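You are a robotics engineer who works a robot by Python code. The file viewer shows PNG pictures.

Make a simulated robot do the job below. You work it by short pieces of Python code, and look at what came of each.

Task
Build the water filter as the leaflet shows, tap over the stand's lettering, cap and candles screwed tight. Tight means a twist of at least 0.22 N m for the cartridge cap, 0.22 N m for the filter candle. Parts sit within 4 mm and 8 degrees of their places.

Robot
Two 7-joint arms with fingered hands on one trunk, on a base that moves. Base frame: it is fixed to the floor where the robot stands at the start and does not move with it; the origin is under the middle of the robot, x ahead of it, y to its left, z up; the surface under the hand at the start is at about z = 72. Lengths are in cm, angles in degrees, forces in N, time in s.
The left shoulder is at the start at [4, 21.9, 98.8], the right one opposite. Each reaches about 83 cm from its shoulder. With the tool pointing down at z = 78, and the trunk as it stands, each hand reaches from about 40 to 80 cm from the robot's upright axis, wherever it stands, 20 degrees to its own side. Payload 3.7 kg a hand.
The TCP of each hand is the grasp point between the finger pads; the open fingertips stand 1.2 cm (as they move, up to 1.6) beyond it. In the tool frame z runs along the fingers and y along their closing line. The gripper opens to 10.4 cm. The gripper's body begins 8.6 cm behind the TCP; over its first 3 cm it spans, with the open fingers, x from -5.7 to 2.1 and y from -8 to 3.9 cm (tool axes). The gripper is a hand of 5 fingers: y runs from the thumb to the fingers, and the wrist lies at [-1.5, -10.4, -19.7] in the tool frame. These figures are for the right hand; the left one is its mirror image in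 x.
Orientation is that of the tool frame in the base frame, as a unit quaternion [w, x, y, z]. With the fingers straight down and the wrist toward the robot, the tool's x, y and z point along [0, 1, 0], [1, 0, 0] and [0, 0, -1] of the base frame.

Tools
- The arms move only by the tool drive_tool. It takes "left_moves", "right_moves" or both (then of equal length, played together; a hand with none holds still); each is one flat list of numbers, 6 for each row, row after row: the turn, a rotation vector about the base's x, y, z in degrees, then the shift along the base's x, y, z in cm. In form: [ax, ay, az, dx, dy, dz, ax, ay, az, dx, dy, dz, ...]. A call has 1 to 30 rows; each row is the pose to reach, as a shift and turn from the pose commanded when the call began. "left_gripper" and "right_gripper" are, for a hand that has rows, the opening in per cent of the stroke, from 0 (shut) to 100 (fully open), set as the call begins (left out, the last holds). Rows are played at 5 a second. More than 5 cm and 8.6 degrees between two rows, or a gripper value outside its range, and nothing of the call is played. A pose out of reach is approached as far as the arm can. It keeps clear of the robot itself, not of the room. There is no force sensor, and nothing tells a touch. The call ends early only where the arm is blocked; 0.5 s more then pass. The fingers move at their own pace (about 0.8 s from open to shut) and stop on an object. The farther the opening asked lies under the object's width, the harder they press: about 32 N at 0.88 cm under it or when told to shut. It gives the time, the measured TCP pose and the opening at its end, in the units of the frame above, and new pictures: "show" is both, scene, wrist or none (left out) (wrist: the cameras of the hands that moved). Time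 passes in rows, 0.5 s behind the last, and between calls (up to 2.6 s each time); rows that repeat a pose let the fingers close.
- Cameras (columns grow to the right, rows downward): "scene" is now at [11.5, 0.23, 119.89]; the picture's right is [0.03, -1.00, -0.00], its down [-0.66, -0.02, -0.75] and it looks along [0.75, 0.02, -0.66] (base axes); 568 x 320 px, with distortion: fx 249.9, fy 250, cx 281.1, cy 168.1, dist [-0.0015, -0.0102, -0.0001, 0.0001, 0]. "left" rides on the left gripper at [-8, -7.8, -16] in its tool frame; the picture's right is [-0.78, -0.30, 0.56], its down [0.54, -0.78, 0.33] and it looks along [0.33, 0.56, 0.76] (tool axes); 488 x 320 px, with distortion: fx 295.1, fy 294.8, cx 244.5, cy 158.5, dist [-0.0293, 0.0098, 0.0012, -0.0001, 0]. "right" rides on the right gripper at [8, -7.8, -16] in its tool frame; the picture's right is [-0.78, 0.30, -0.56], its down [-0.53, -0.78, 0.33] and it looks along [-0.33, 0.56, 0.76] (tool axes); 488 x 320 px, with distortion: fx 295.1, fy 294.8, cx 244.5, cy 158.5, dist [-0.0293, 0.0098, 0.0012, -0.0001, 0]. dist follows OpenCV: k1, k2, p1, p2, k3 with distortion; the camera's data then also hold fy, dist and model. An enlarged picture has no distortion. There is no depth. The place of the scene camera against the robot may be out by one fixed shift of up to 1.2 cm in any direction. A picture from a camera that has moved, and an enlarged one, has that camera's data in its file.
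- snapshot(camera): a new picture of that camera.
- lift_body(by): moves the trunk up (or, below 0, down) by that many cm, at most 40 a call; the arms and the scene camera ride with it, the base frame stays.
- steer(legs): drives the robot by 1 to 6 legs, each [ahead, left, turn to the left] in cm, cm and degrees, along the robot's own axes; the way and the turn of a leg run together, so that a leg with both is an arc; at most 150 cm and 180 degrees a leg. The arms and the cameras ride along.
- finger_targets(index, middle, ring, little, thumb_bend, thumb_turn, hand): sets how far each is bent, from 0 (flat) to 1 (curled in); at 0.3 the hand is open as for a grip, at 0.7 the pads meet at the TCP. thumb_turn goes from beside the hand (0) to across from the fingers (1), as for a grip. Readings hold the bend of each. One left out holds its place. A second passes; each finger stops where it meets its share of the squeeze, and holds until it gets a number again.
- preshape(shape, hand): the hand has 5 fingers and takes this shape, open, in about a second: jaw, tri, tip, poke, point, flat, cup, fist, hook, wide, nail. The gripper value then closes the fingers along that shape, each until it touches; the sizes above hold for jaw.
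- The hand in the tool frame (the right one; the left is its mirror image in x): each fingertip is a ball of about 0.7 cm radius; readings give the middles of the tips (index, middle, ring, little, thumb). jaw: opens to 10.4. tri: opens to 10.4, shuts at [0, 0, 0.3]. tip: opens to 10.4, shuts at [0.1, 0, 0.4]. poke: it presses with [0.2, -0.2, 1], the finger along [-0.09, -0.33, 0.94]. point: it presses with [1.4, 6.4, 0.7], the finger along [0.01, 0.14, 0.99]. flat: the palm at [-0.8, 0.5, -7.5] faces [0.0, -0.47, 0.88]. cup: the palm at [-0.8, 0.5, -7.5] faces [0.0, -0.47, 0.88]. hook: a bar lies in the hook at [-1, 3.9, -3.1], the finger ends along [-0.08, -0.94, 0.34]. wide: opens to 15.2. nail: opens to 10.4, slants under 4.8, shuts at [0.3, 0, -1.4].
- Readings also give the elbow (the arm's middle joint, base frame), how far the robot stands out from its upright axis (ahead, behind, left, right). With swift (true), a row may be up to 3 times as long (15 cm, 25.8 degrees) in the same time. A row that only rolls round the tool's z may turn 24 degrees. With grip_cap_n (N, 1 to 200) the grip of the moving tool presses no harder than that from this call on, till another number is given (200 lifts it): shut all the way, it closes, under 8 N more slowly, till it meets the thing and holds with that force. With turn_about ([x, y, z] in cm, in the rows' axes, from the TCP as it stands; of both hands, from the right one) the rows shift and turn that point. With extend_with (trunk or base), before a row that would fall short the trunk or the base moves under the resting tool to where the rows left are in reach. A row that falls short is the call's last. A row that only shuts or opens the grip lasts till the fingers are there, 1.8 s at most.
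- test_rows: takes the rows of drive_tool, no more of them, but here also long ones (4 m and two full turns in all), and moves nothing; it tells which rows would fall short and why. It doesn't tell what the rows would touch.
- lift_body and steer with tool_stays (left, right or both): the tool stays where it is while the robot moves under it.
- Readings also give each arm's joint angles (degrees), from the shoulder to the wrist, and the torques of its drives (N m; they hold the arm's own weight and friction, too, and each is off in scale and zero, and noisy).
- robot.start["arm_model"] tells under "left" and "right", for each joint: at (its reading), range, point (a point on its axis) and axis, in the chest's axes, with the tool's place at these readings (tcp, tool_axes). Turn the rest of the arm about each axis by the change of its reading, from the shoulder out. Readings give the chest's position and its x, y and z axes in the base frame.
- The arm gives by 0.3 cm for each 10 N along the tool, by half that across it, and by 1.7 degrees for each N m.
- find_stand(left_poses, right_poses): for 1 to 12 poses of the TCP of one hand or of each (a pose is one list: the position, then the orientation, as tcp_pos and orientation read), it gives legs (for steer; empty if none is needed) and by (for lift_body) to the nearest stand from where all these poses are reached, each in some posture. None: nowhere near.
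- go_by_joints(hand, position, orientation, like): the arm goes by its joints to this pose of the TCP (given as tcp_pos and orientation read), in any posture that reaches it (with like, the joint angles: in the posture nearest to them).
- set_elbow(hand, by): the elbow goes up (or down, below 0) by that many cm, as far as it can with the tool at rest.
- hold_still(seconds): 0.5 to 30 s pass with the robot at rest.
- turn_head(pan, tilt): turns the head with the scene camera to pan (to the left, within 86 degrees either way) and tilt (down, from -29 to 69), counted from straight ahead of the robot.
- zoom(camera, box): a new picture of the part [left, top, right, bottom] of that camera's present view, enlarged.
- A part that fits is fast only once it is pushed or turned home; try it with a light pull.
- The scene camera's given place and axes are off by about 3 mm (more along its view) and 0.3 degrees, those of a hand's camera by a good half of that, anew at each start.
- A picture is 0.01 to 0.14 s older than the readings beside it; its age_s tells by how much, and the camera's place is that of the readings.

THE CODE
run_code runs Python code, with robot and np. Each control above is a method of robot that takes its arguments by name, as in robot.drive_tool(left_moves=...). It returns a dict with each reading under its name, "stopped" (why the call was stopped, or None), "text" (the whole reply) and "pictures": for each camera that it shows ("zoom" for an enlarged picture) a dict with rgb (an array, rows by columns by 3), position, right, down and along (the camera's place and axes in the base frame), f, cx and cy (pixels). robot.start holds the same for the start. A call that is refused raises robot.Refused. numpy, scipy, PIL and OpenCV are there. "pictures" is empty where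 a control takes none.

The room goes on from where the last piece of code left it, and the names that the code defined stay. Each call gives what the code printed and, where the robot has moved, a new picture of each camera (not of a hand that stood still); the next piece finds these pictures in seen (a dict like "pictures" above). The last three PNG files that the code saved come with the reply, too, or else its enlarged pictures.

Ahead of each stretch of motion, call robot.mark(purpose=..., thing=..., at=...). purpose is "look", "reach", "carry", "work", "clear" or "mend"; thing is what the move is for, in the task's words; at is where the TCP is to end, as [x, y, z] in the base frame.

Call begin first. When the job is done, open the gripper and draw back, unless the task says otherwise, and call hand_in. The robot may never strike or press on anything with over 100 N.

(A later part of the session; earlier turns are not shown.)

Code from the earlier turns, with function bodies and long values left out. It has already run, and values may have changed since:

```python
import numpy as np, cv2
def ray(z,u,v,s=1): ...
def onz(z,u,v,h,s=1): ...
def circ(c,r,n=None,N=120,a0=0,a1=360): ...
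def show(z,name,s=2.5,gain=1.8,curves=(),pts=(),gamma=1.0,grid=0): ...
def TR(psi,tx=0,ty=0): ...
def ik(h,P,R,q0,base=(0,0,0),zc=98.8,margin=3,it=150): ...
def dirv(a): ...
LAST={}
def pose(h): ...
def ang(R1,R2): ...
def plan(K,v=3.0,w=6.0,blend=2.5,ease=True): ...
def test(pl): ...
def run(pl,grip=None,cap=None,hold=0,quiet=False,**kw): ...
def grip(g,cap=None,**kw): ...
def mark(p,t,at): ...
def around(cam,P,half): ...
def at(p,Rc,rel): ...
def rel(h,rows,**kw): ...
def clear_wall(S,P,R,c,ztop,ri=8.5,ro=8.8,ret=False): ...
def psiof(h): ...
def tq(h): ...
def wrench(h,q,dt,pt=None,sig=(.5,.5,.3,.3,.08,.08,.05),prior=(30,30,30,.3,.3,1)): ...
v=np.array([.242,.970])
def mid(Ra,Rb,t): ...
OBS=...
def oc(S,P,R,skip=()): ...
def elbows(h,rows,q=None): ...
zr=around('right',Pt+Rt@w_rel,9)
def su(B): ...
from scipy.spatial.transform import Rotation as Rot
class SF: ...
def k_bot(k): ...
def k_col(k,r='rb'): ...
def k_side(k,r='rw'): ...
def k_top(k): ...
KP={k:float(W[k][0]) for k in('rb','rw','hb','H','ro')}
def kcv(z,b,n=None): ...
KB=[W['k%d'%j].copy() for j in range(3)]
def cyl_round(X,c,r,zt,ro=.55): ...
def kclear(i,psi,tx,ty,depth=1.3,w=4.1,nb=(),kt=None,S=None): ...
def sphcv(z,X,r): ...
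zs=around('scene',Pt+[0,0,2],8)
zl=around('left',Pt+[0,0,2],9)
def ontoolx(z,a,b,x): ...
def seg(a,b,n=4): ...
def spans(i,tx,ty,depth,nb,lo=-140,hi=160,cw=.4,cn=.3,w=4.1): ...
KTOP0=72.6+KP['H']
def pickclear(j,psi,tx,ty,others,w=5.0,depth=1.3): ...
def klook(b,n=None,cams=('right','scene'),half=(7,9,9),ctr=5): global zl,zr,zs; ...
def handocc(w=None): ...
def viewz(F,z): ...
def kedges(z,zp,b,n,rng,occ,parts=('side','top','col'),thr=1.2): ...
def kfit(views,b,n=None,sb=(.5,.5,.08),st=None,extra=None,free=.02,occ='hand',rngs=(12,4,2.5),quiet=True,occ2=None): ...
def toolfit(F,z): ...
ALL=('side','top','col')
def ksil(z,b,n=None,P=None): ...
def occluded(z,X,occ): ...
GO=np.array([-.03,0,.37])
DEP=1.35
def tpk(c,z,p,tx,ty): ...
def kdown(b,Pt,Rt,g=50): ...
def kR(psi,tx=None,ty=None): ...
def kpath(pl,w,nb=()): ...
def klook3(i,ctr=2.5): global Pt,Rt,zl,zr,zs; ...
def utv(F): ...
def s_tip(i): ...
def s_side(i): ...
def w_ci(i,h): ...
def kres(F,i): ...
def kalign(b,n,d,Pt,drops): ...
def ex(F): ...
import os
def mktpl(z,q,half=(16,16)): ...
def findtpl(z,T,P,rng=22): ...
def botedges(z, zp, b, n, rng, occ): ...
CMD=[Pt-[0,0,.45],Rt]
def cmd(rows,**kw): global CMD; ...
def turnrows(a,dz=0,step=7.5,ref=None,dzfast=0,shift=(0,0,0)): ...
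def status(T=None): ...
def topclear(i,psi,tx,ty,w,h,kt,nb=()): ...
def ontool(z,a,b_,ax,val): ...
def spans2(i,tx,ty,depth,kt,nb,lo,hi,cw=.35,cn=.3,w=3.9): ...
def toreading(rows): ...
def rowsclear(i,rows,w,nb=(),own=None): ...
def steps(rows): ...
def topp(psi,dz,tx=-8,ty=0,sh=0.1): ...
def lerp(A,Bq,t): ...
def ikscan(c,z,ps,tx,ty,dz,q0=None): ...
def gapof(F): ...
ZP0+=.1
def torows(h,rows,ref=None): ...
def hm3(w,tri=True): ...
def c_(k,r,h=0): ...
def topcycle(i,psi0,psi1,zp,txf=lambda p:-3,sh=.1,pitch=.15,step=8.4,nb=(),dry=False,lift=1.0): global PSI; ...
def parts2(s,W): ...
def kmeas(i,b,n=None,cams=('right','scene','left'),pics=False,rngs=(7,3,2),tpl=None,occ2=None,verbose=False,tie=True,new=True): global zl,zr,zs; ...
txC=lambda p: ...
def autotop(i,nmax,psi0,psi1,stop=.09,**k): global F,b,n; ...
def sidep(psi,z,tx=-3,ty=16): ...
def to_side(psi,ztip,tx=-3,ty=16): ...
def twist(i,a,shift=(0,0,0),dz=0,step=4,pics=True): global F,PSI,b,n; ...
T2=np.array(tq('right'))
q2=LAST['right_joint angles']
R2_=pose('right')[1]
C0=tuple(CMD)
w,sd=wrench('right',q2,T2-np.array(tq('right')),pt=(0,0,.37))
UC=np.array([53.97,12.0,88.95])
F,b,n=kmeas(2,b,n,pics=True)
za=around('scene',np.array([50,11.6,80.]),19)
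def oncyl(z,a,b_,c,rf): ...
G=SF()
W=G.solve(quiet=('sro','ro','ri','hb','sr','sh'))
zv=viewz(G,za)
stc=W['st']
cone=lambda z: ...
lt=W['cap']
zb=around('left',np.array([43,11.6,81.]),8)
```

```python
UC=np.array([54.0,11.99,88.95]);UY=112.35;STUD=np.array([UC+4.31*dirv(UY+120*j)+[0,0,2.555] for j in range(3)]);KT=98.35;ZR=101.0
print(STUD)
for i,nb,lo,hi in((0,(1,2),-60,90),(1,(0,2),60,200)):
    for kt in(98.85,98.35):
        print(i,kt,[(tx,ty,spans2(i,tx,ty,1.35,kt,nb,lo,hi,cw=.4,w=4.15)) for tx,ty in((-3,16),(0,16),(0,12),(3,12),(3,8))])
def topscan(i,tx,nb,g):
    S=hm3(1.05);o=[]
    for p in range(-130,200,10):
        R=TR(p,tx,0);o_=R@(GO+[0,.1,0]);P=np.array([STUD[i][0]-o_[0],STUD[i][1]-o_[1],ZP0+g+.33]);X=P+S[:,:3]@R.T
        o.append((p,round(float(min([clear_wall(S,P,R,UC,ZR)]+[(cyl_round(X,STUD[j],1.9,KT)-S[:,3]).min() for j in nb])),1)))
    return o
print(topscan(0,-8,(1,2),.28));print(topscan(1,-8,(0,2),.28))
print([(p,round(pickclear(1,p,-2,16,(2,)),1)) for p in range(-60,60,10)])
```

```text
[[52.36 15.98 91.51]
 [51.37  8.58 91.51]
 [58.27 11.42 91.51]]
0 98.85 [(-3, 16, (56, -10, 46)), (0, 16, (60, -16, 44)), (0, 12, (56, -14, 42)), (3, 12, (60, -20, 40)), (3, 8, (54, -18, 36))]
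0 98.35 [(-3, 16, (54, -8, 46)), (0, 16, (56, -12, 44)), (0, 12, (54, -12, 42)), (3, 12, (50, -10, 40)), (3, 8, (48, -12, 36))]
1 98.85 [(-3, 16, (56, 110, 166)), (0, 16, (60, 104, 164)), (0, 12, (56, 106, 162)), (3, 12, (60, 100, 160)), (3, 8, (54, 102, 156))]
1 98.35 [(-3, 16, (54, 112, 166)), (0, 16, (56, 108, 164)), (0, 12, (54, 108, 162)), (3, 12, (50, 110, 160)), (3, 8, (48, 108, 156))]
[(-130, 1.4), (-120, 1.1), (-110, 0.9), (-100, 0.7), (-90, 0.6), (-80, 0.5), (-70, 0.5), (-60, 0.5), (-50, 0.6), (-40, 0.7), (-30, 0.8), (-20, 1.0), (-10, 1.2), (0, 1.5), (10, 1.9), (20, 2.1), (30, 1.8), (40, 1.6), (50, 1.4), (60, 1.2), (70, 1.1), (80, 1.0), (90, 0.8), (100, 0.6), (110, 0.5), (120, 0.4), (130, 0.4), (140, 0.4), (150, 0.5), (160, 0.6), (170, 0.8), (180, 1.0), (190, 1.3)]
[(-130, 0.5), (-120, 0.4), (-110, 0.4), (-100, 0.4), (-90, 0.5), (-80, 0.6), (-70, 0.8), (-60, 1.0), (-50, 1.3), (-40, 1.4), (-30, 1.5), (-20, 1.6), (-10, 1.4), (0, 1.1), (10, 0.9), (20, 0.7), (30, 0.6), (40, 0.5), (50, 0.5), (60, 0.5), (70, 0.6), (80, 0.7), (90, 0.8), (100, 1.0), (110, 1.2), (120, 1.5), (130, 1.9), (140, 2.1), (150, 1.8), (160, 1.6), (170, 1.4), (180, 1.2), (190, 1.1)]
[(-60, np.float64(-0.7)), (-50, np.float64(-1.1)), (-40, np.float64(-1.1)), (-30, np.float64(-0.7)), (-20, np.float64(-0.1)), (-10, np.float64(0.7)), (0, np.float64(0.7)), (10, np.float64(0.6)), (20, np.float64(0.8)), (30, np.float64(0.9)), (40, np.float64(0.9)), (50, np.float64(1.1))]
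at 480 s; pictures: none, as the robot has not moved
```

```python
TXC,TYC=-1,15
P0,R0=pose('right');Ph,Rh=tpk(KB[1],KTOP0+2.6,20,TXC,TYC)
K={'right':[(P0+[0,0,2.5],R0),(P0+[0,0,7.5],R0),(np.array([55.5,-3,105.]),mid(R0,Rh,.35)),(np.array([51.5,-20,97.]),mid(R0,Rh,.8)),(Ph+[0,0,4],Rh),(Ph,Rh)]}
pl=plan(K,v=3.6,w=7)
S=hm3(4.6);print(len(pl['right']),[round(min(9,clear_wall(S,p,q,UC,ZR)),1) for p,q in pl['right']],min(oc(S,p,q,('tanks',))[0] for p,q in pl['right']),test(pl)[:22])
E=elbows('right',pl['right']);print((E[:,:2]@v).min(),E[:,2].min())
seq=pl['right'][::4]+[tpk(KB[1],KTOP0-1.35,20,TXC,TYC),tpk(KB[1],95,30,TXC,TYC),tpk([50,-15],108,70,TXC,TYC),tpk([51,-3],111,110,TXC,TYC),tpk(STUD[1],111,140,TXC,TYC),tpk(STUD[1],104,160,TXC,TYC),tpk(STUD[1],97.5,165,TXC,TYC),tpk(STUD[1],97.5,108,TXC,TYC)]+[tpk(STUD[1],99.5,p,-8,0) for p in(130,150,160,100,50,0,-50,-70,-90,-110)]
print(len(seq),test({'right':seq})[:400])
q=np.array(LAST['right_joint angles'])
for P_,R_ in seq:
    q,e=ik('right',P_,R_,q,LAST['robot x, y, heading'],LAST['chest position'][2]);print(np.round(P_),np.round(q),round(e,2))
```

```text
25 [0.8, 1.0, 1.9, 3.1, 2.8, 2.5, 3.4, 2.6, 2.7, 3.6, 5.1, 6.8, 8.9, 9, 9, 9, 9, 9, 9, 9, 9, 9, 9, 9, 9] 1.8987908551546107 every row is in reach

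-23.773980178860022 108.83142610431881
25 right hand would fall short: row 11, 12, 13 (row 11: joint 5, 6 at its end (1 is at the shoulder); short by 2.3 cm and 8.0 degrees; another posture of the arm reaches the last pose; with extend_with the robot looks for a place from which the rows are in reach)
right fingertips at the last pose, as now bent (base frame): [[51.1, 5.3, 99.8], [49.4, 5.8, 99.8], [49.5, 10.7, 105.8], [48.4, 11.3, 106.4
[58. 12. 98.] [ 123.   -7. -118.   75.  109. -109.  169.] 0.01
[ 58.   8. 105.] [ 132.    2. -115.   83.  105. -108.  156.] 0.0
[ 56.  -1. 105.] [ 137.   28. -116.  107.   89.  -93.  133.] 0.0
[ 54.  -9. 102.] [ 137.   54. -119.  117.   78.  -75.   98.] 0.0
[ 52. -17.  99.] [ 133.   73. -122.  109.   89.  -58.   46.] 0.0
[ 50. -25.  92.] [ 120.   76. -121.   85.  124.  -56.  -20.] 0.0
[ 50. -28.  84.] [ 105.   71. -121.   70.  140.  -58.  -49.] 0.01
[ 50. -28.  80.] [  99.   69. -121.   68.  144.  -54.  -54.] 0.01
[ 50. -28.  95.] [ 116.   66. -118.   61.  139.  -79.  -50.] 0.02
[ 50. -15. 108.] [ 122.   47. -110.   55.  148. -106.  -61.] 0.0
[ 51.  -3. 111.] [ 128.   27. -120.   58.  161. -112.  -83.] 1.6
[ 51.   9. 111.] [ 128.   12. -115.   62.  161. -112.  -97.] 3.28
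[ 51.   9. 104.] [ 129.    3. -130.   64.  161. -112. -124.] 1.8
[51.  9. 98.] [ 122.   -0. -132.   63.  157. -111. -129.] 0.01
[51.  9. 98.] [ 118.   21. -120.   74.  161.  -88.  -79.] 0.0
[ 51.   9. 100.] [ 115.   24. -112.   73.  160.  -95. -100.] 0.0
[ 51.   9. 100.] [ 113.   16. -110.   64.  156. -109. -114.] 0.01
[ 51.   9. 100.] [ 118.   10. -122.   62.  161. -112. -128.] 0.14
[ 51.   9. 100.] [ 121.   36. -116.   89.  159.  -71.  -78.] 0.0
[ 51.   9. 100.] [ 147.   39. -140.  116.  146.  -26.  -28.] 0.0
[ 51.   9. 100.] [ 160.   20. -143.  130.   80.  -32.   93.] 0.02
[ 51.   9. 100.] [ 160.   -2. -137.  117.  110.  -61.  122.] 0.01
[ 51.   9. 100.] [ 157.   -9. -138.  106.  123.  -72.  128.] 0.0
[ 51.   9. 100.] [ 152.  -14. -142.   95.  134.  -84.  135.] 0.02
[ 51.   9. 100.] [ 145.  -15. -144.   84.  142.  -96.  145.] 0.0
at 480 s; pictures: scene
```

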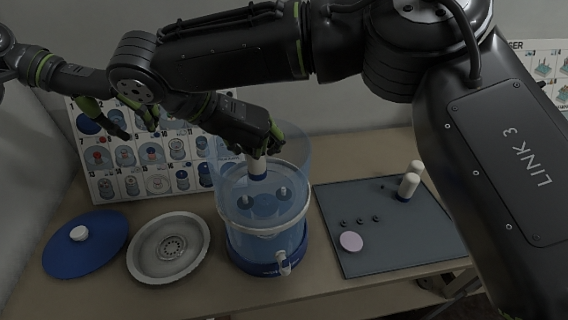

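```python
mark('reach','filter candle',tpk(KB[1],KTOP0-DEP,20,TXC,TYC)[0])
r=run(pl)
klook(KB[1],half=(8,11))
F,b,n=kfit([(zr,ALL),(zs,ALL)],KB[1])
Pt,Rt=toolfit(F,zr);print(b,Pt,pose('right')[0])
```

```text
t 486.3 stopped None base [12.31, 26.43, -14.2] chest [12.55, 26.31, 106.82]
  right [ 49.76 -28.03  83.91] z [-0.07  0.25 -0.96] psi 19.9 w 4.41 bend [0.53, 0.53, 0.95, 0.96, 0.54, 1.0] q [100.4, 72.1, -113.2, 69.9, 136.4, -59.7, -47.0]
cost 5.6 n 141
  k [ 49.84 -27.86  72.6 ] +- [0.11 0.11 0.07]
  worst [(0.5, 'scene', 'top'), (0.3, 'right', 'side'), (0.2, 'right', 'top'), (0.2, 'right', 'col'), (0.1, 'scene', 'side')]
[ 49.84 -27.86  72.6 ] [ 49.62 -28.    83.99] [ 49.76 -28.03  83.91]
at 486 s; pictures: scene, right, a.png, b.png
```

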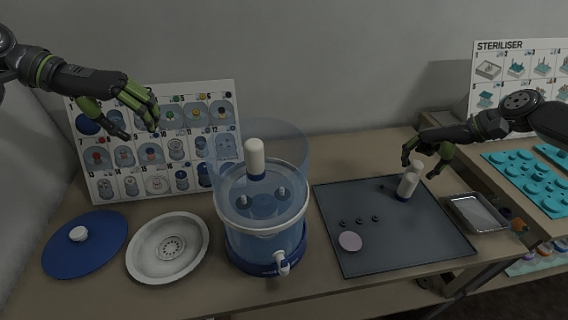

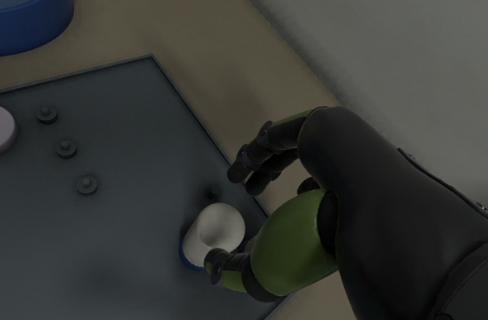

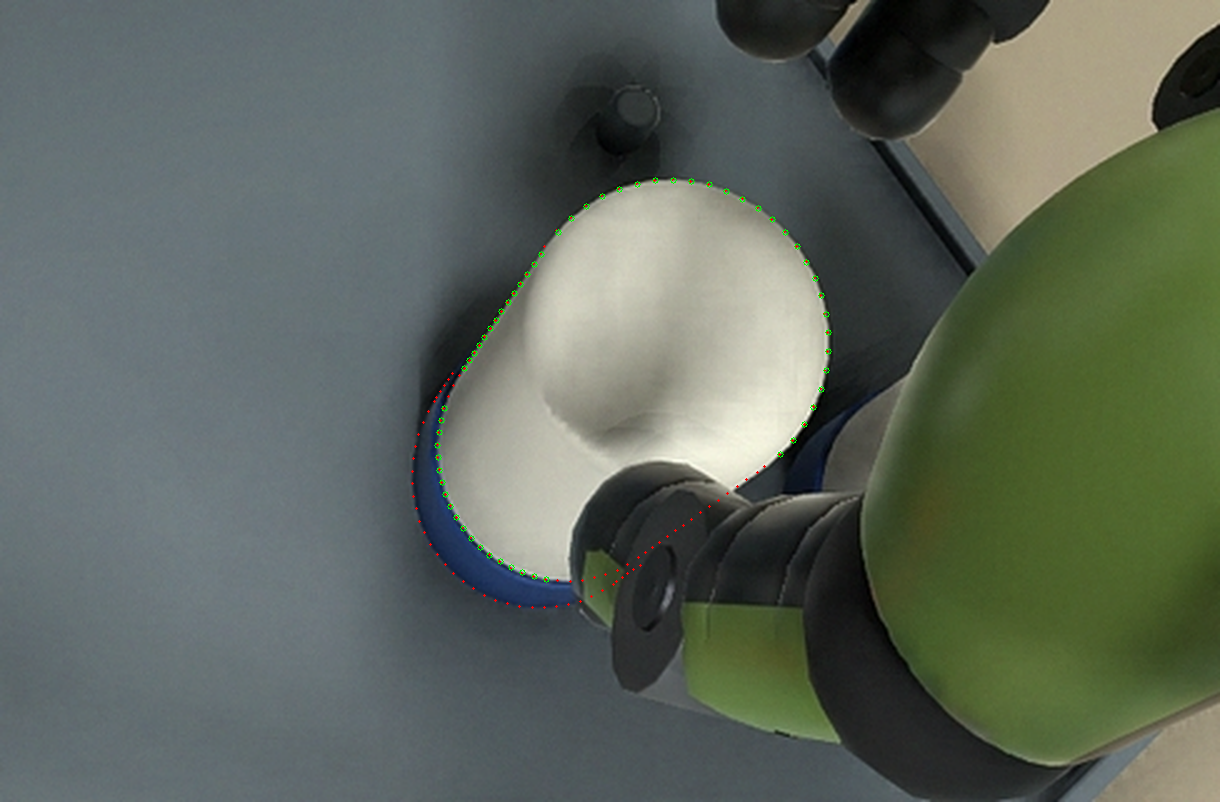

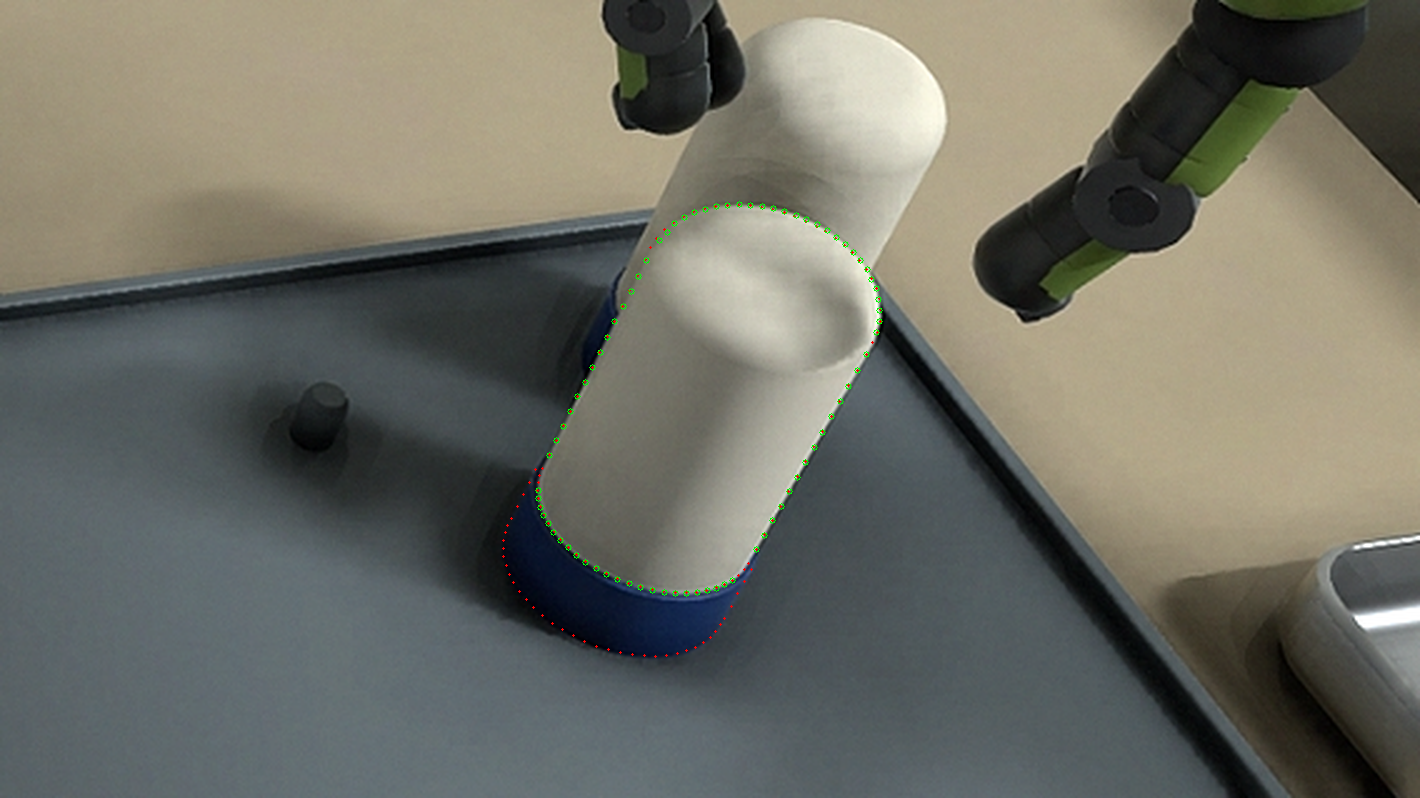

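```python
GO=np.array([-.04,.05,.37])
r=kdown(b,Pt,Rt,g=47)
KB[1]=b.copy()
klook(b,half=(7,10))
F,b,n=kfit([(zr,ALL),(zs,ALL)],b)
Pt,Rt=toolfit(F,zr);gp=Rt.T@(b+[0,0,KP['H']-DEP]-Pt);print('grip point in tool',gp)
if np.abs(gp-GO).max()<.3:
    os.remove('a.png');os.remove('b.png')
    r=grip({'right':24},cap=16);print(LAST['right_fingertips'])
    mark('carry','filter candle',[STUD[1][0],STUD[1][1],97.5])
    r=rel('right',[[0,0,.4],[0,0,1.4],[0,0,2.8],[0,0,3.5]])
    b0=b+[0,0,3.5];klook(b0,half=(7,10))
    F,b,n=kfit([(zr,ALL),(zs,ALL)],b0,sb=(.6,.6,.3),st=4)
    Pt,Rt=toolfit(F,zr);k_rel=Rt.T@(b-Pt);k_n=Rt.T@n;print('in tool',k_rel,k_n,'grip pt',k_rel+k_n*(KP['H']-DEP))
```

```text
move [ 0.19  0.06 -4.07]
t 487.8 stopped None base [12.31, 26.43, -14.2] chest [12.56, 26.37, 106.62]
  right [ 49.78 -27.9   79.84] z [-0.07  0.25 -0.96] psi 19.9 w 4.77 bend [0.52, 0.51, 0.95, 0.96, 0.52, 1.0] q [96.6, 70.3, -116.5, 68.1, 141.5, -55.2, -52.5]
  tq [11.14, -2.01, 6.6, -0.95, 0.64, 0.33, -0.04] tips [[0.79, 3.14, 0.41], [-0.96, 3.16, 0.41], [-2.52, -0.73, -5.54], [-3.58, -0.77, -6.17], [-0.01, -3.23, 0.33]]
cost 12.0 n 122
  k [ 49.94 -27.91  72.61] +- [0.11 0.11 0.07]
  worst [(0.6, 'scene', 'side'), (0.6, 'right', 'top'), (0.5, 'scene', 'top'), (0.3, 'right', 'side'), (0.2, 'scene', 'col')]
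grip point in tool [-0.1   0.12  0.36]
t 489.3 stopped None base [12.31, 26.43, -14.2] chest [12.57, 26.36, 106.62]
  right [ 49.78 -27.9   79.84] z [-0.07  0.25 -0.96] psi 19.9 w 3.06 bend [0.58, 0.58, 0.99, 1.0, 0.59, 1.0] q [96.6, 70.3, -116.5, 68.2, 141.4, -55.1, -52.5]
[[0.91, 2.2, 0.32], [-0.95, 2.32, 0.39], [-2.5, -0.71, -6.12], [-3.59, -0.77, -6.58], [0.04, -2.22, 0.3]]
t 490.6 stopped None base [12.31, 26.43, -14.2] chest [12.57, 26.36, 106.62]
  right [ 49.87 -27.97  83.15] z [-0.07  0.25 -0.96] psi 19.9 w 3.02 bend [0.58, 0.58, 1.0, 1.0, 0.59, 1.0] q [100.9, 71.6, -115.2, 69.8, 137.6, -58.7, -47.9]
  tq [11.76, -2.54, 7.03, -1.19, 0.72, 0.26, -0.02] tips [[0.91, 2.2, 0.32], [-0.95, 2.32, 0.39], [-2.52, -0.47, -6.45], [-3.65, -0.58, -6.94], [0.04, -2.22, 0.3]]
cost 31.2 n 91
  k [ 49.88 -27.94  75.62   2.69  -0.78] +- [0.11 0.12 0.14 0.3  0.19]
  worst [(2.1, 'scene', 'top'), (1.2, 'scene', 'side'), (1.1, 'right', 'top'), (0.4, 'right', 'side'), (0.3, 'right', 'col')]
in tool [-1.91  0.05  7.44] [ 0.23  0.06 -0.97] grip pt [-0.28  0.44  0.69]
at 491 s; pictures: scene, right, a.png, b.png
```

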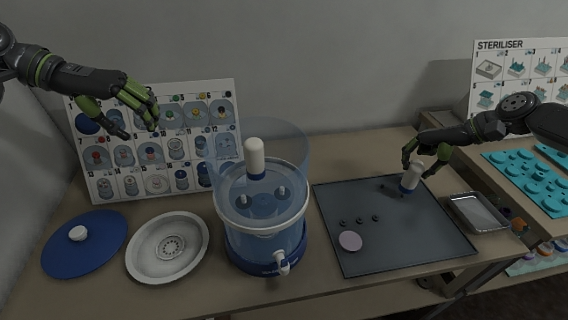

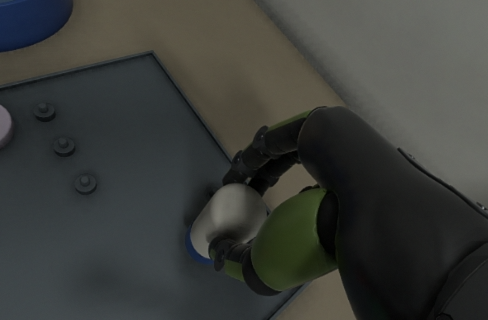

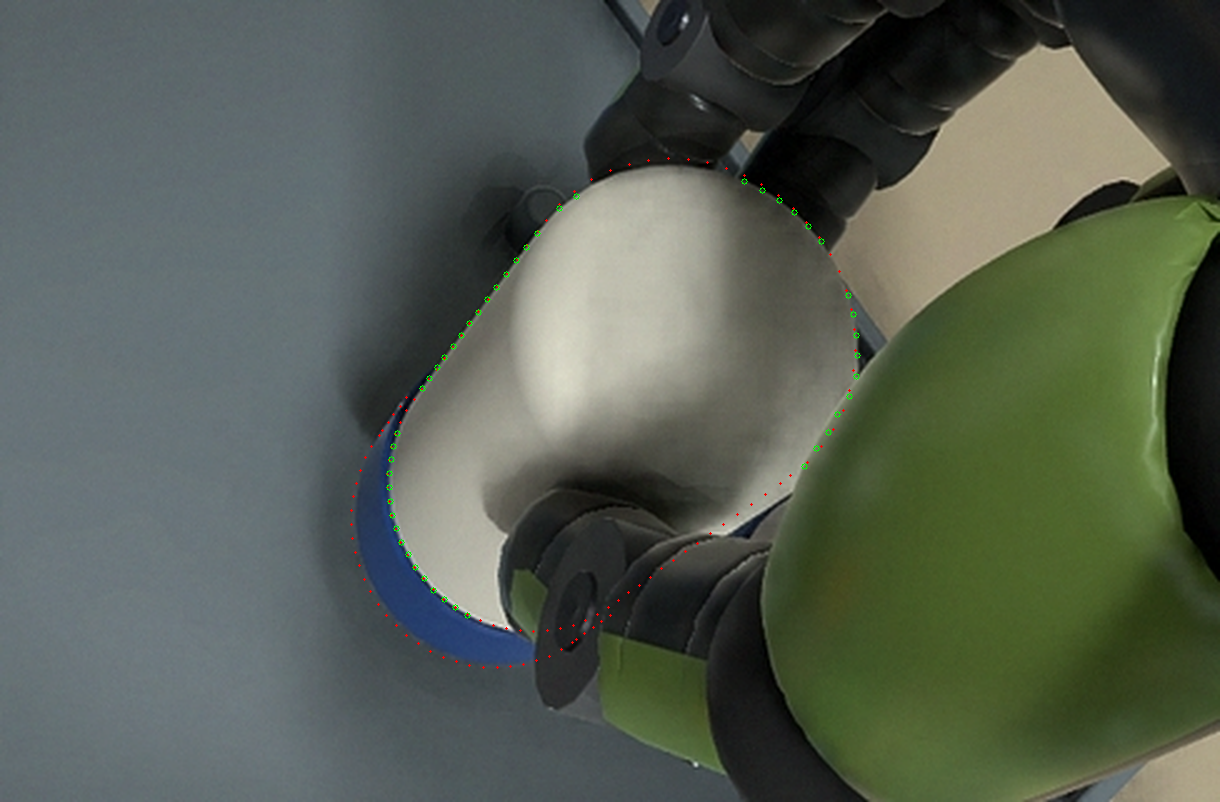

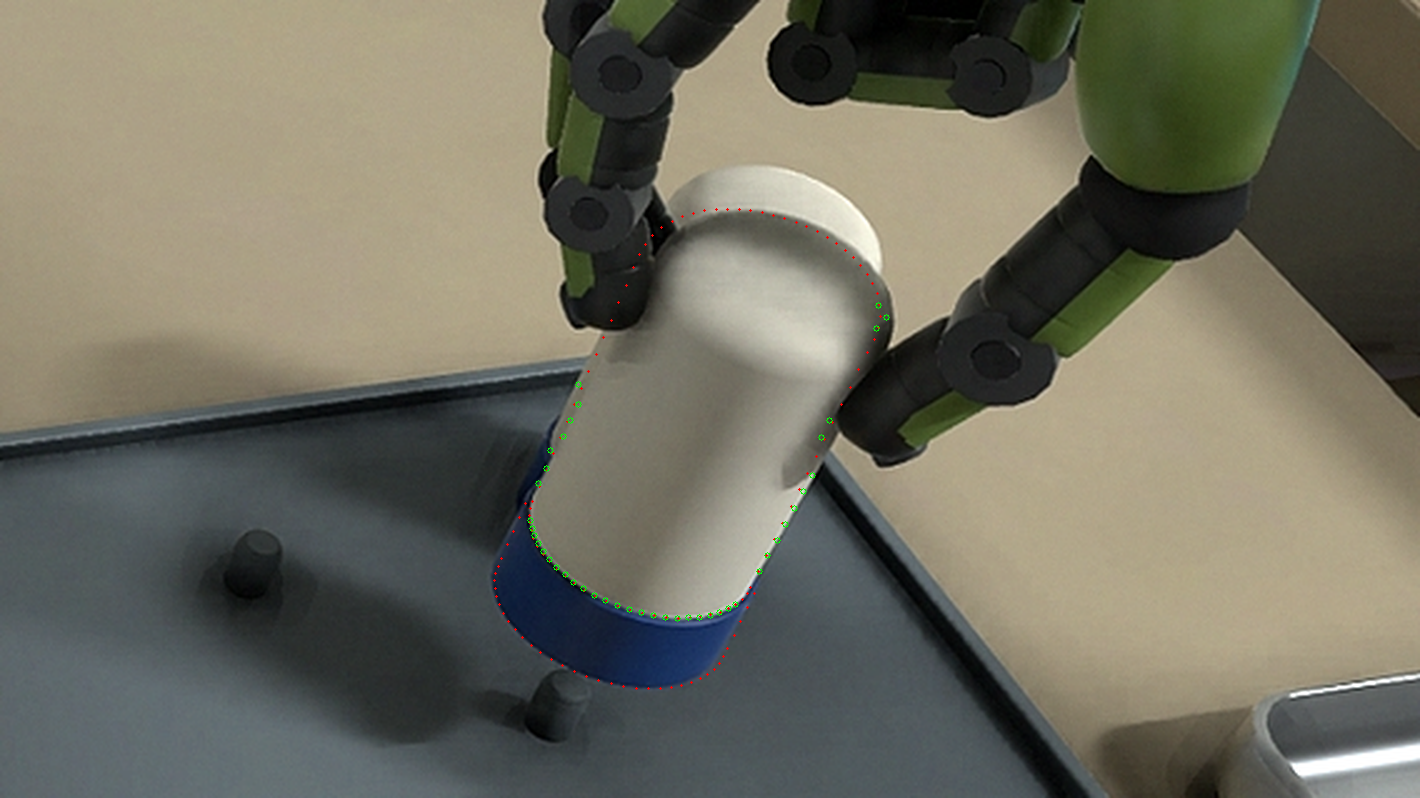

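```python
def ex(F):
    F.add(zs,'to',[(680,229),(710,215),(750,211),(800,221),(850,252),(885,290),(894,325)],k_top('k'),name='st')
    F.add(zs,'si',[(600,340),(572,405),(545,465),(832,447),(800,505),(765,570)],k_side('k'),name='ss')
    F.add(zr,'si',[(788,496),(755,517),(730,533)],k_side('k'),name='rs')
    F.add(zr,'to',[(610,175),(660,165),(700,167)],k_top('k'),name='rt')
F,b,n=kfit([(zr,ALL),(zs,('col',))],b0+[0,0,-.2],sb=(.6,.6,.3),st=4,extra=ex,rngs=(8,3,2))
Pt,Rt=toolfit(F,zr);k_rel=Rt.T@(b-Pt);k_n=Rt.T@n;print('in tool',k_rel,k_n,'grip pt',k_rel+k_n*(KP['H']-DEP))
os.remove('b.png')
OBS.pop('k2',None);OBS['kC']=(STUD[2].copy(),2,KT)
st=STUD[1];P0,R0=pose('right')
K={'right':[(P0+[0,0,8],R0),(np.array([50.,-22,103.]),kR(35)),(np.array([50.3,-9,111.]),kR(50)),at(st+[0,0,12.3],kR(68),k_rel),at(st+[0,0,6],kR(120),k_rel),at(st+[0,0,.7],kR(160),k_rel)]}
pl=plan(K,v=[3,3.4,3.4,3.2,2.8,2.4],w=7)
kpath(pl,3.2)
print([np.round(p,1).tolist() for p,q in pl['right']]);E=elbows('right',pl['right']);print((E[:,:2]@v).min(),E[:,2].min())
```

```text
cost 27.6 n 93
  k [ 49.93 -27.92  75.73   0.69  -1.01] +- [0.11 0.11 0.13 0.27 0.17]
  worst [(2.0, 'scene', 'ss'), (1.3, 'scene', 'st'), (1.1, 'right', 'top'), (1.0, 'right', 'rs'), (0.3, 'right', 'rt')]
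in tool [-1.9   0.1   7.26] [ 0.24  0.02 -0.97] grip pt [-0.21  0.26  0.52]
rows 32 
 hand-wall [9.0, 9.0, 9.0, 9.0, 9.0, 9.0, 9.0, 9.0, 9.0, 9.0, 9.0, 9.0, 9.0, 9.0, 9.0, 8.9, 9.0, 8.7, 8.1, 7.3, 6.5, 5.7, 4.9, 4.2, 3.6, 3.0, 2.6, 2.4, 2.0, 1.6, 1.4, 1.4] 
 candle-wall [9.0, 9.0, 9.0, 9.0, 9.0, 9.0, 9.0, 9.0, 9.0, 9.0, 9.0, 9.0, 8.5, 5.7, 3.1, 1.7, 2.2, 3.0, 3.0, 2.6, 2.3, 2.2, 2.2, 2.2, 2.2, 2.2, 2.2, 2.2, 2.2, 2.2, 2.2, 2.2] 
 others 1.7 left hand 9.0 every row is in reach
right fingertips at the last pose, as now bent (base frame): [[49.2, 8.3, 99.7], [49.7, 9.9, 99.3], [53.5, 11.9, 105.5], [54.1, 13.1, 105.7], [53.6, 7.6, 99.5]]
[[49.9, -28.0, 83.8], [49.9, -28.0, 85.6], [49.9, -27.9, 88.4], [49.9, -27.4, 91.5], [49.9, -26.3, 94.5], [49.9, -24.7, 97.6], [50.0, -23.1, 100.5], [50.0, -21.1, 103.1], [50.1, -18.5, 105.2], [50.1, -15.6, 107.0], [50.2, -12.7, 108.7], [50.3, -9.7, 110.2], [50.4, -6.6, 110.9], [50.6, -3.4, 111.1], [50.8, -0.2, 111.2], [50.9, 3.0, 111.2], [51.1, 6.0, 111.2], [51.2, 7.8, 110.9], [51.2, 8.3, 110.2], [51.3, 8.3, 109.3], [51.3, 8.3, 108.5], [51.3, 8.3, 107.6], [51.4, 8.3, 106.8], [51.4, 8.3, 105.9], [51.4, 8.3, 105.0], [51.5, 8.3, 104.1], [51.5, 8.3, 103.2], [51.5, 8.4, 102.3], [51.5, 8.4, 101.3], [51.6, 8.4, 100.5], [51.6, 8.4, 99.9], [51.6, 8.4, 99.7]]
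-22.783501987916075 108.18861299985006
at 491 s; pictures: scene, a.png
```

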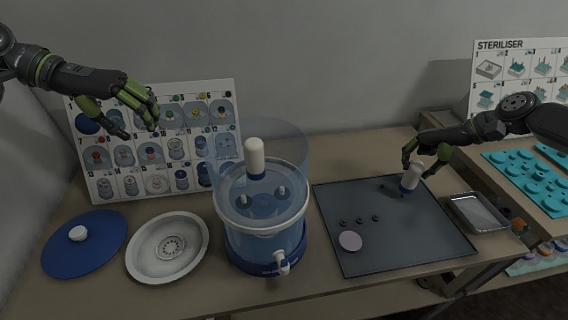

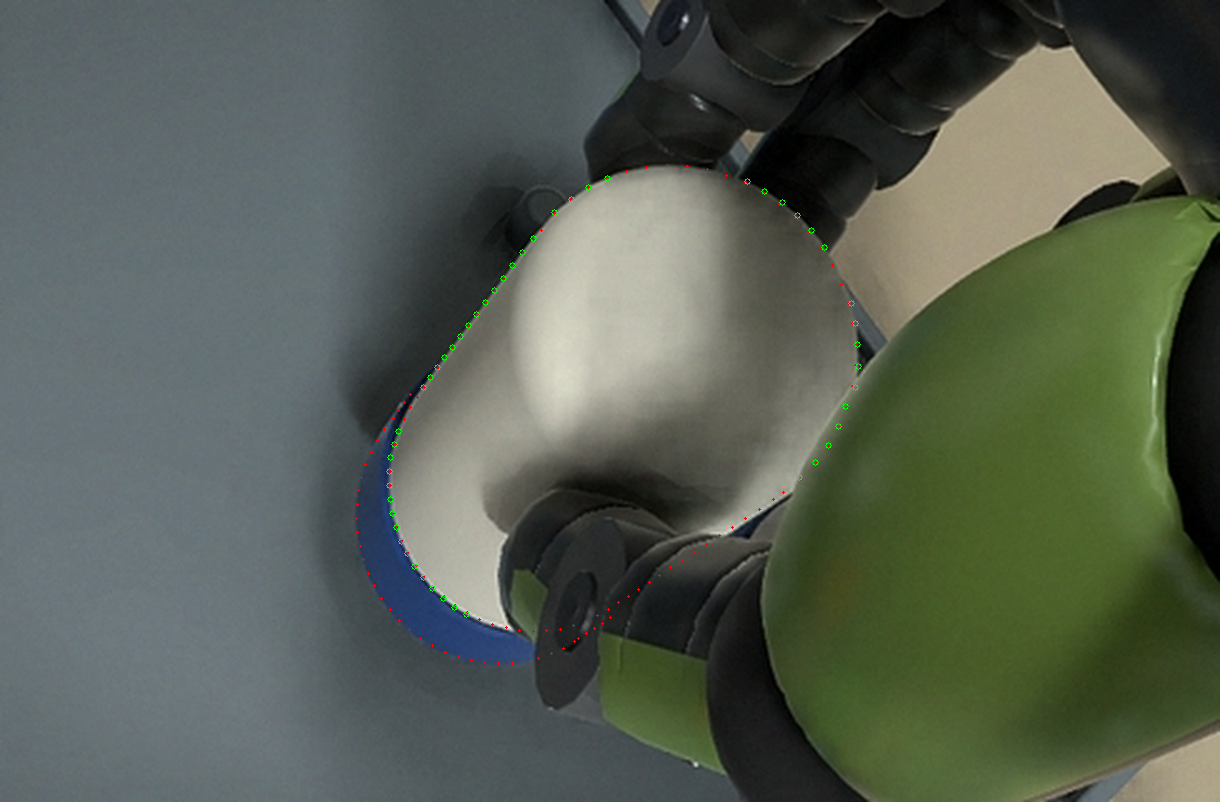

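```python
pl=plan(K,v=[3,3.5,3.5,3.3,2.8,2.4],w=7.9);print(len(pl['right']),test(pl)[:22])
L=[pose('right')]+pl['right'];print(max(ang(a[1],c[1]) for a,c in zip(L,L[1:])))
r=run(pl);print(tq('right'),LAST['right_fingertips'])
b,n=klook3(1);print(b,n)
```

```text
30 every row is in reach

7.961280094307928
t 497.8 stopped None base [12.31, 26.43, -14.2] chest [12.65, 26.45, 106.68]
  right [51.59  8.38 99.81] z [-0.1  -0.22 -0.97] psi 159.8 w 3.02 bend [0.59, 0.58, 1.0, 1.0, 0.59, 1.0] q [119.5, 4.9, -121.9, 62.0, 153.6, -114.8, -119.9]
[16.51, 1.56, 4.7, -2.96, 0.61, -0.57, 0.02] [[0.76, 2.26, 0.35], [-0.95, 2.32, 0.39], [-2.55, -0.43, -6.55], [-3.71, -0.56, -7.08], [0.04, -2.22, 0.3]]
[51.35  8.57 92.46] [ 0. -0.  1.]
at 498 s; pictures: scene, right, a.png, b.png, c.png
```

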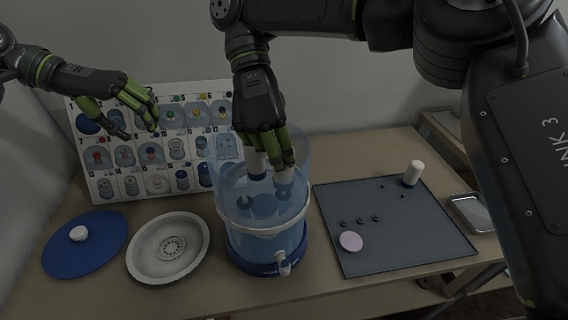

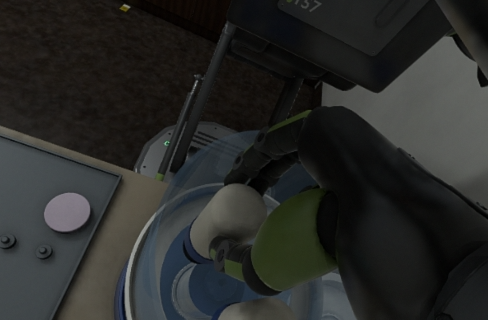

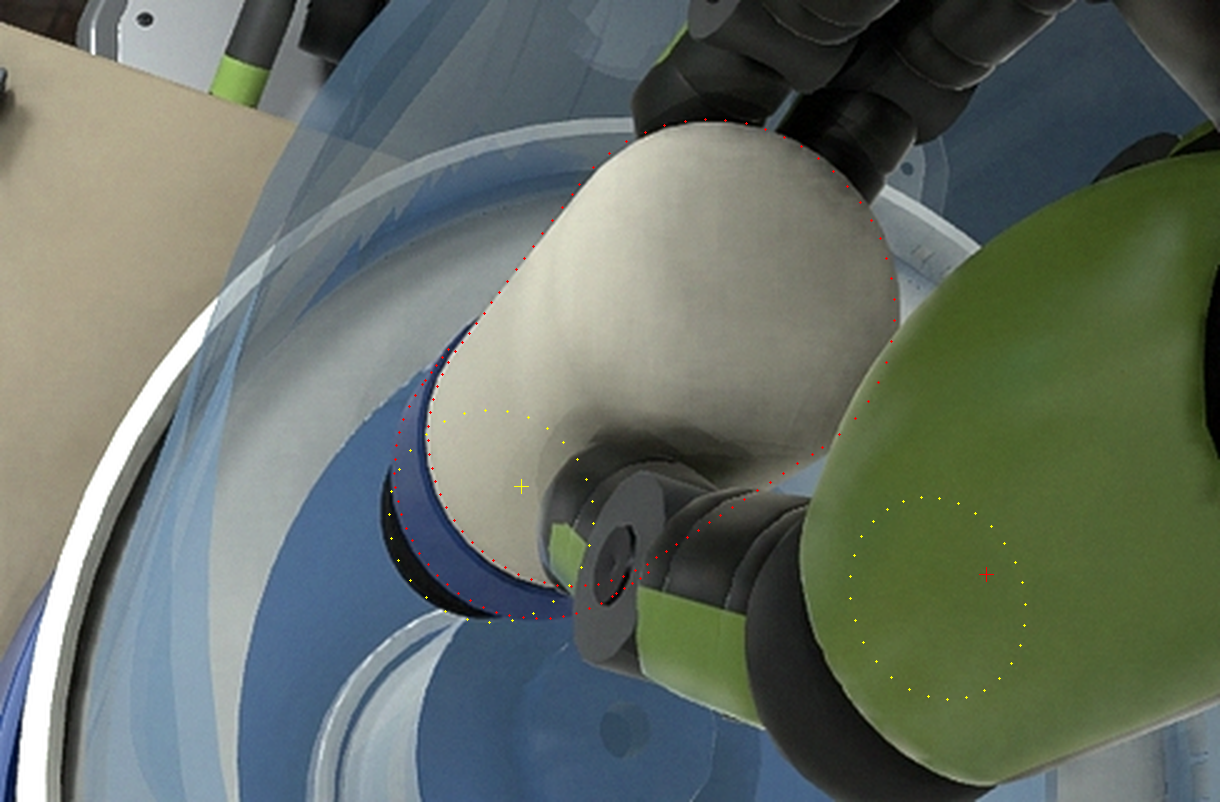

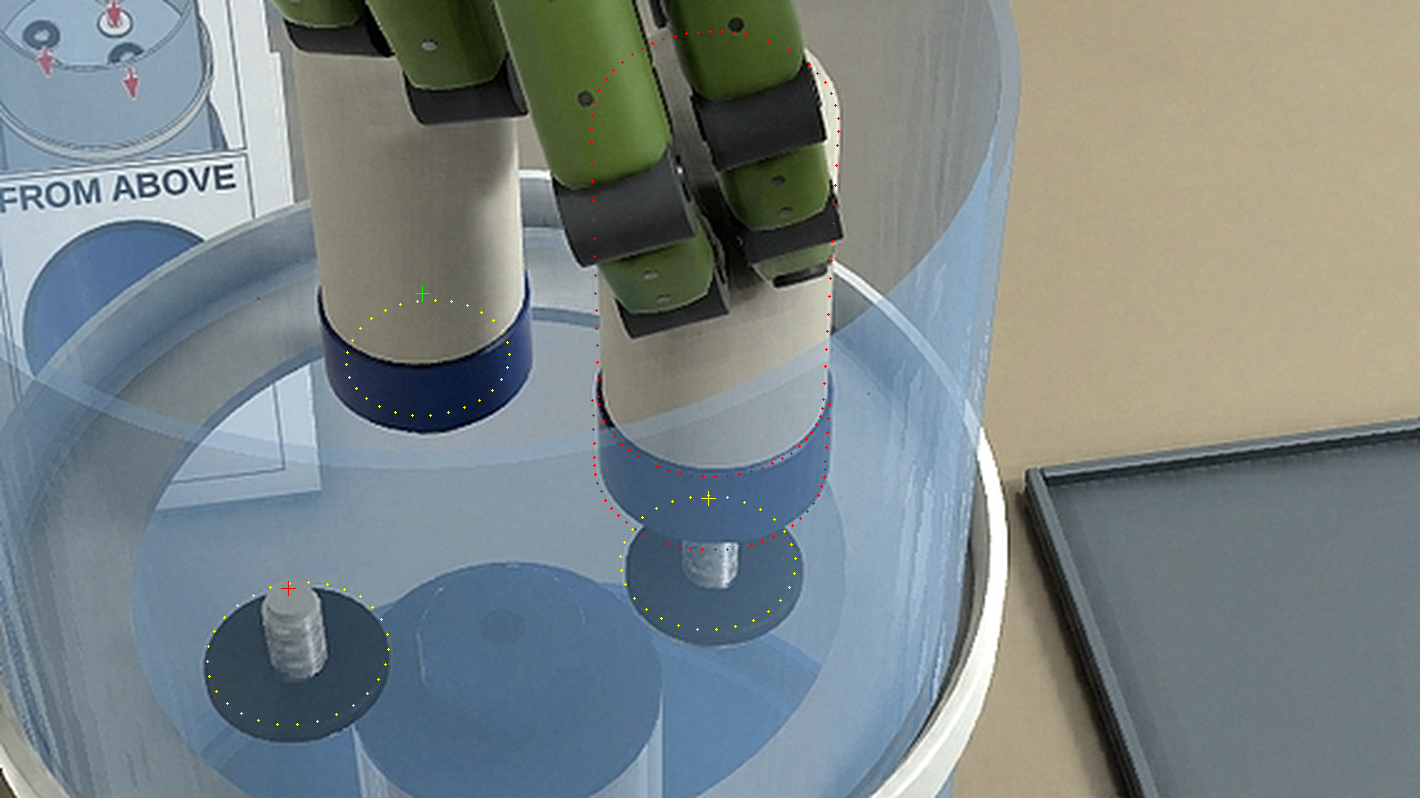

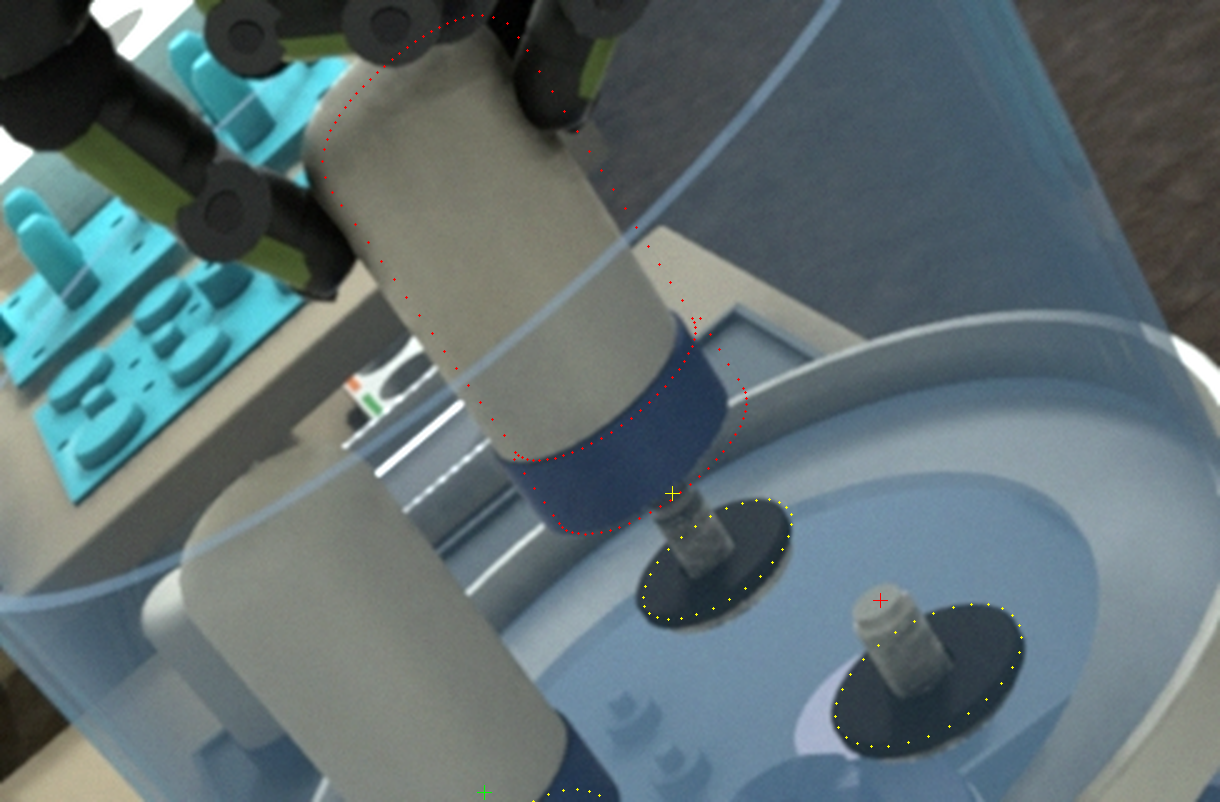

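```python
def utv(F):
    F.var('ut',UC,.15);F.var('utyaw',UY,1.);F.var('sr',4.31,.01);F.var('sh',2.555,.01)
def ex(F):
    utv(F);F.var('wo1',[0,0],.05)
    F.add(zl,'pt',[(880,605)],s_tip(0),name='lA',sig=1);F.add(zs,'pt',[(291,599)],s_tip(0),name='sA',sig=1)
    F.add(zs,'si',[(682,550),(683,572),(738,550),(738,570)],s_side(1),name='sB')
    F.add(zl,'si',[(656,520),(684,565),(703,497),(729,540)],s_side(1),name='lB',sig=1)
    F.add(zs,'ci',[(628,595),(650,626),(690,643),(730,644),(775,626),(800,592)],w_ci(1,.58),name='sw')
    F.add(zl,'ci',[(642,614),(675,629),(725,618),(772,582),(792,540)],w_ci(1,.58),name='lw')
    F.add(zl,'ci',[(730,506),(760,499),(785,508),(642,570)],w_ci(1,.88),name='lw2')
    F.add(zr,'ci',[(381,515),(392,565),(425,600),(470,616)],w_ci(1,.58),name='rw')
    F.add(zs,'ci',[(606,492),(645,527),(710,542),(775,530),(820,495)],k_bot('k'),name='sbot')
    F.add(zl,'ci',[(555,530),(585,534),(635,519),(700,462),(726,415)],k_bot('k'),name='lbot')
    F.add(zr,'ci',[(391,480),(405,540),(440,585),(490,614),(540,619)],k_bot('k'),name='rbot')
    F.add(zs,'si',[(599,290),(602,370),(831,280),(827,350)],k_side('k'),name='ss')
F,b,n=kfit([(zr,ALL),(zs,('col',)),(zl,ALL)],b+[.25,0,0],n,sb=(.5,.5,.3),st=3,extra=ex,rngs=(7,3,2))
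d=kres(F,1);Pt,Rt=toolfit(F,zr);print('tool',Pt,pose('right')[0],'in tool',Rt.T@(b-Pt),Rt.T@n)
os.remove('a.png')
```

```text
cost 41.3 n 159
  k [51.49  8.56 92.63  0.43  0.43] +- [0.07 0.07 0.08 0.21 0.2 ]
  ut [53.97 12.08 88.95] +- [0.07 0.07 0.08]
  utyaw [112.48] +- [0.32]
  sr [4.31] +- [0.01]
  sh [2.55] +- [0.01]
  wo1 [ 0.01 -0.07] +- [0.02 0.02]
  worst [(1.8, 'left', 'lbot'), (1.6, 'left', 'lw2'), (1.5, 'left', 'lw'), (1.1, 'right', 'top'), (0.9, 'left', 'lB')]
stud - base [-0.15  0.1  -1.13] +- [0.03 0.02 0.03] stud [51.34  8.66 91.5 ] tilt [0.43 0.43] rb,hb [2.01] [1.73]
tool [ 51.7    8.47 100.03] [51.59  8.38 99.81] in tool [-1.8   0.04  7.18] [ 0.23  0.02 -0.97]
at 498 s; pictures: b.png, c.png
```

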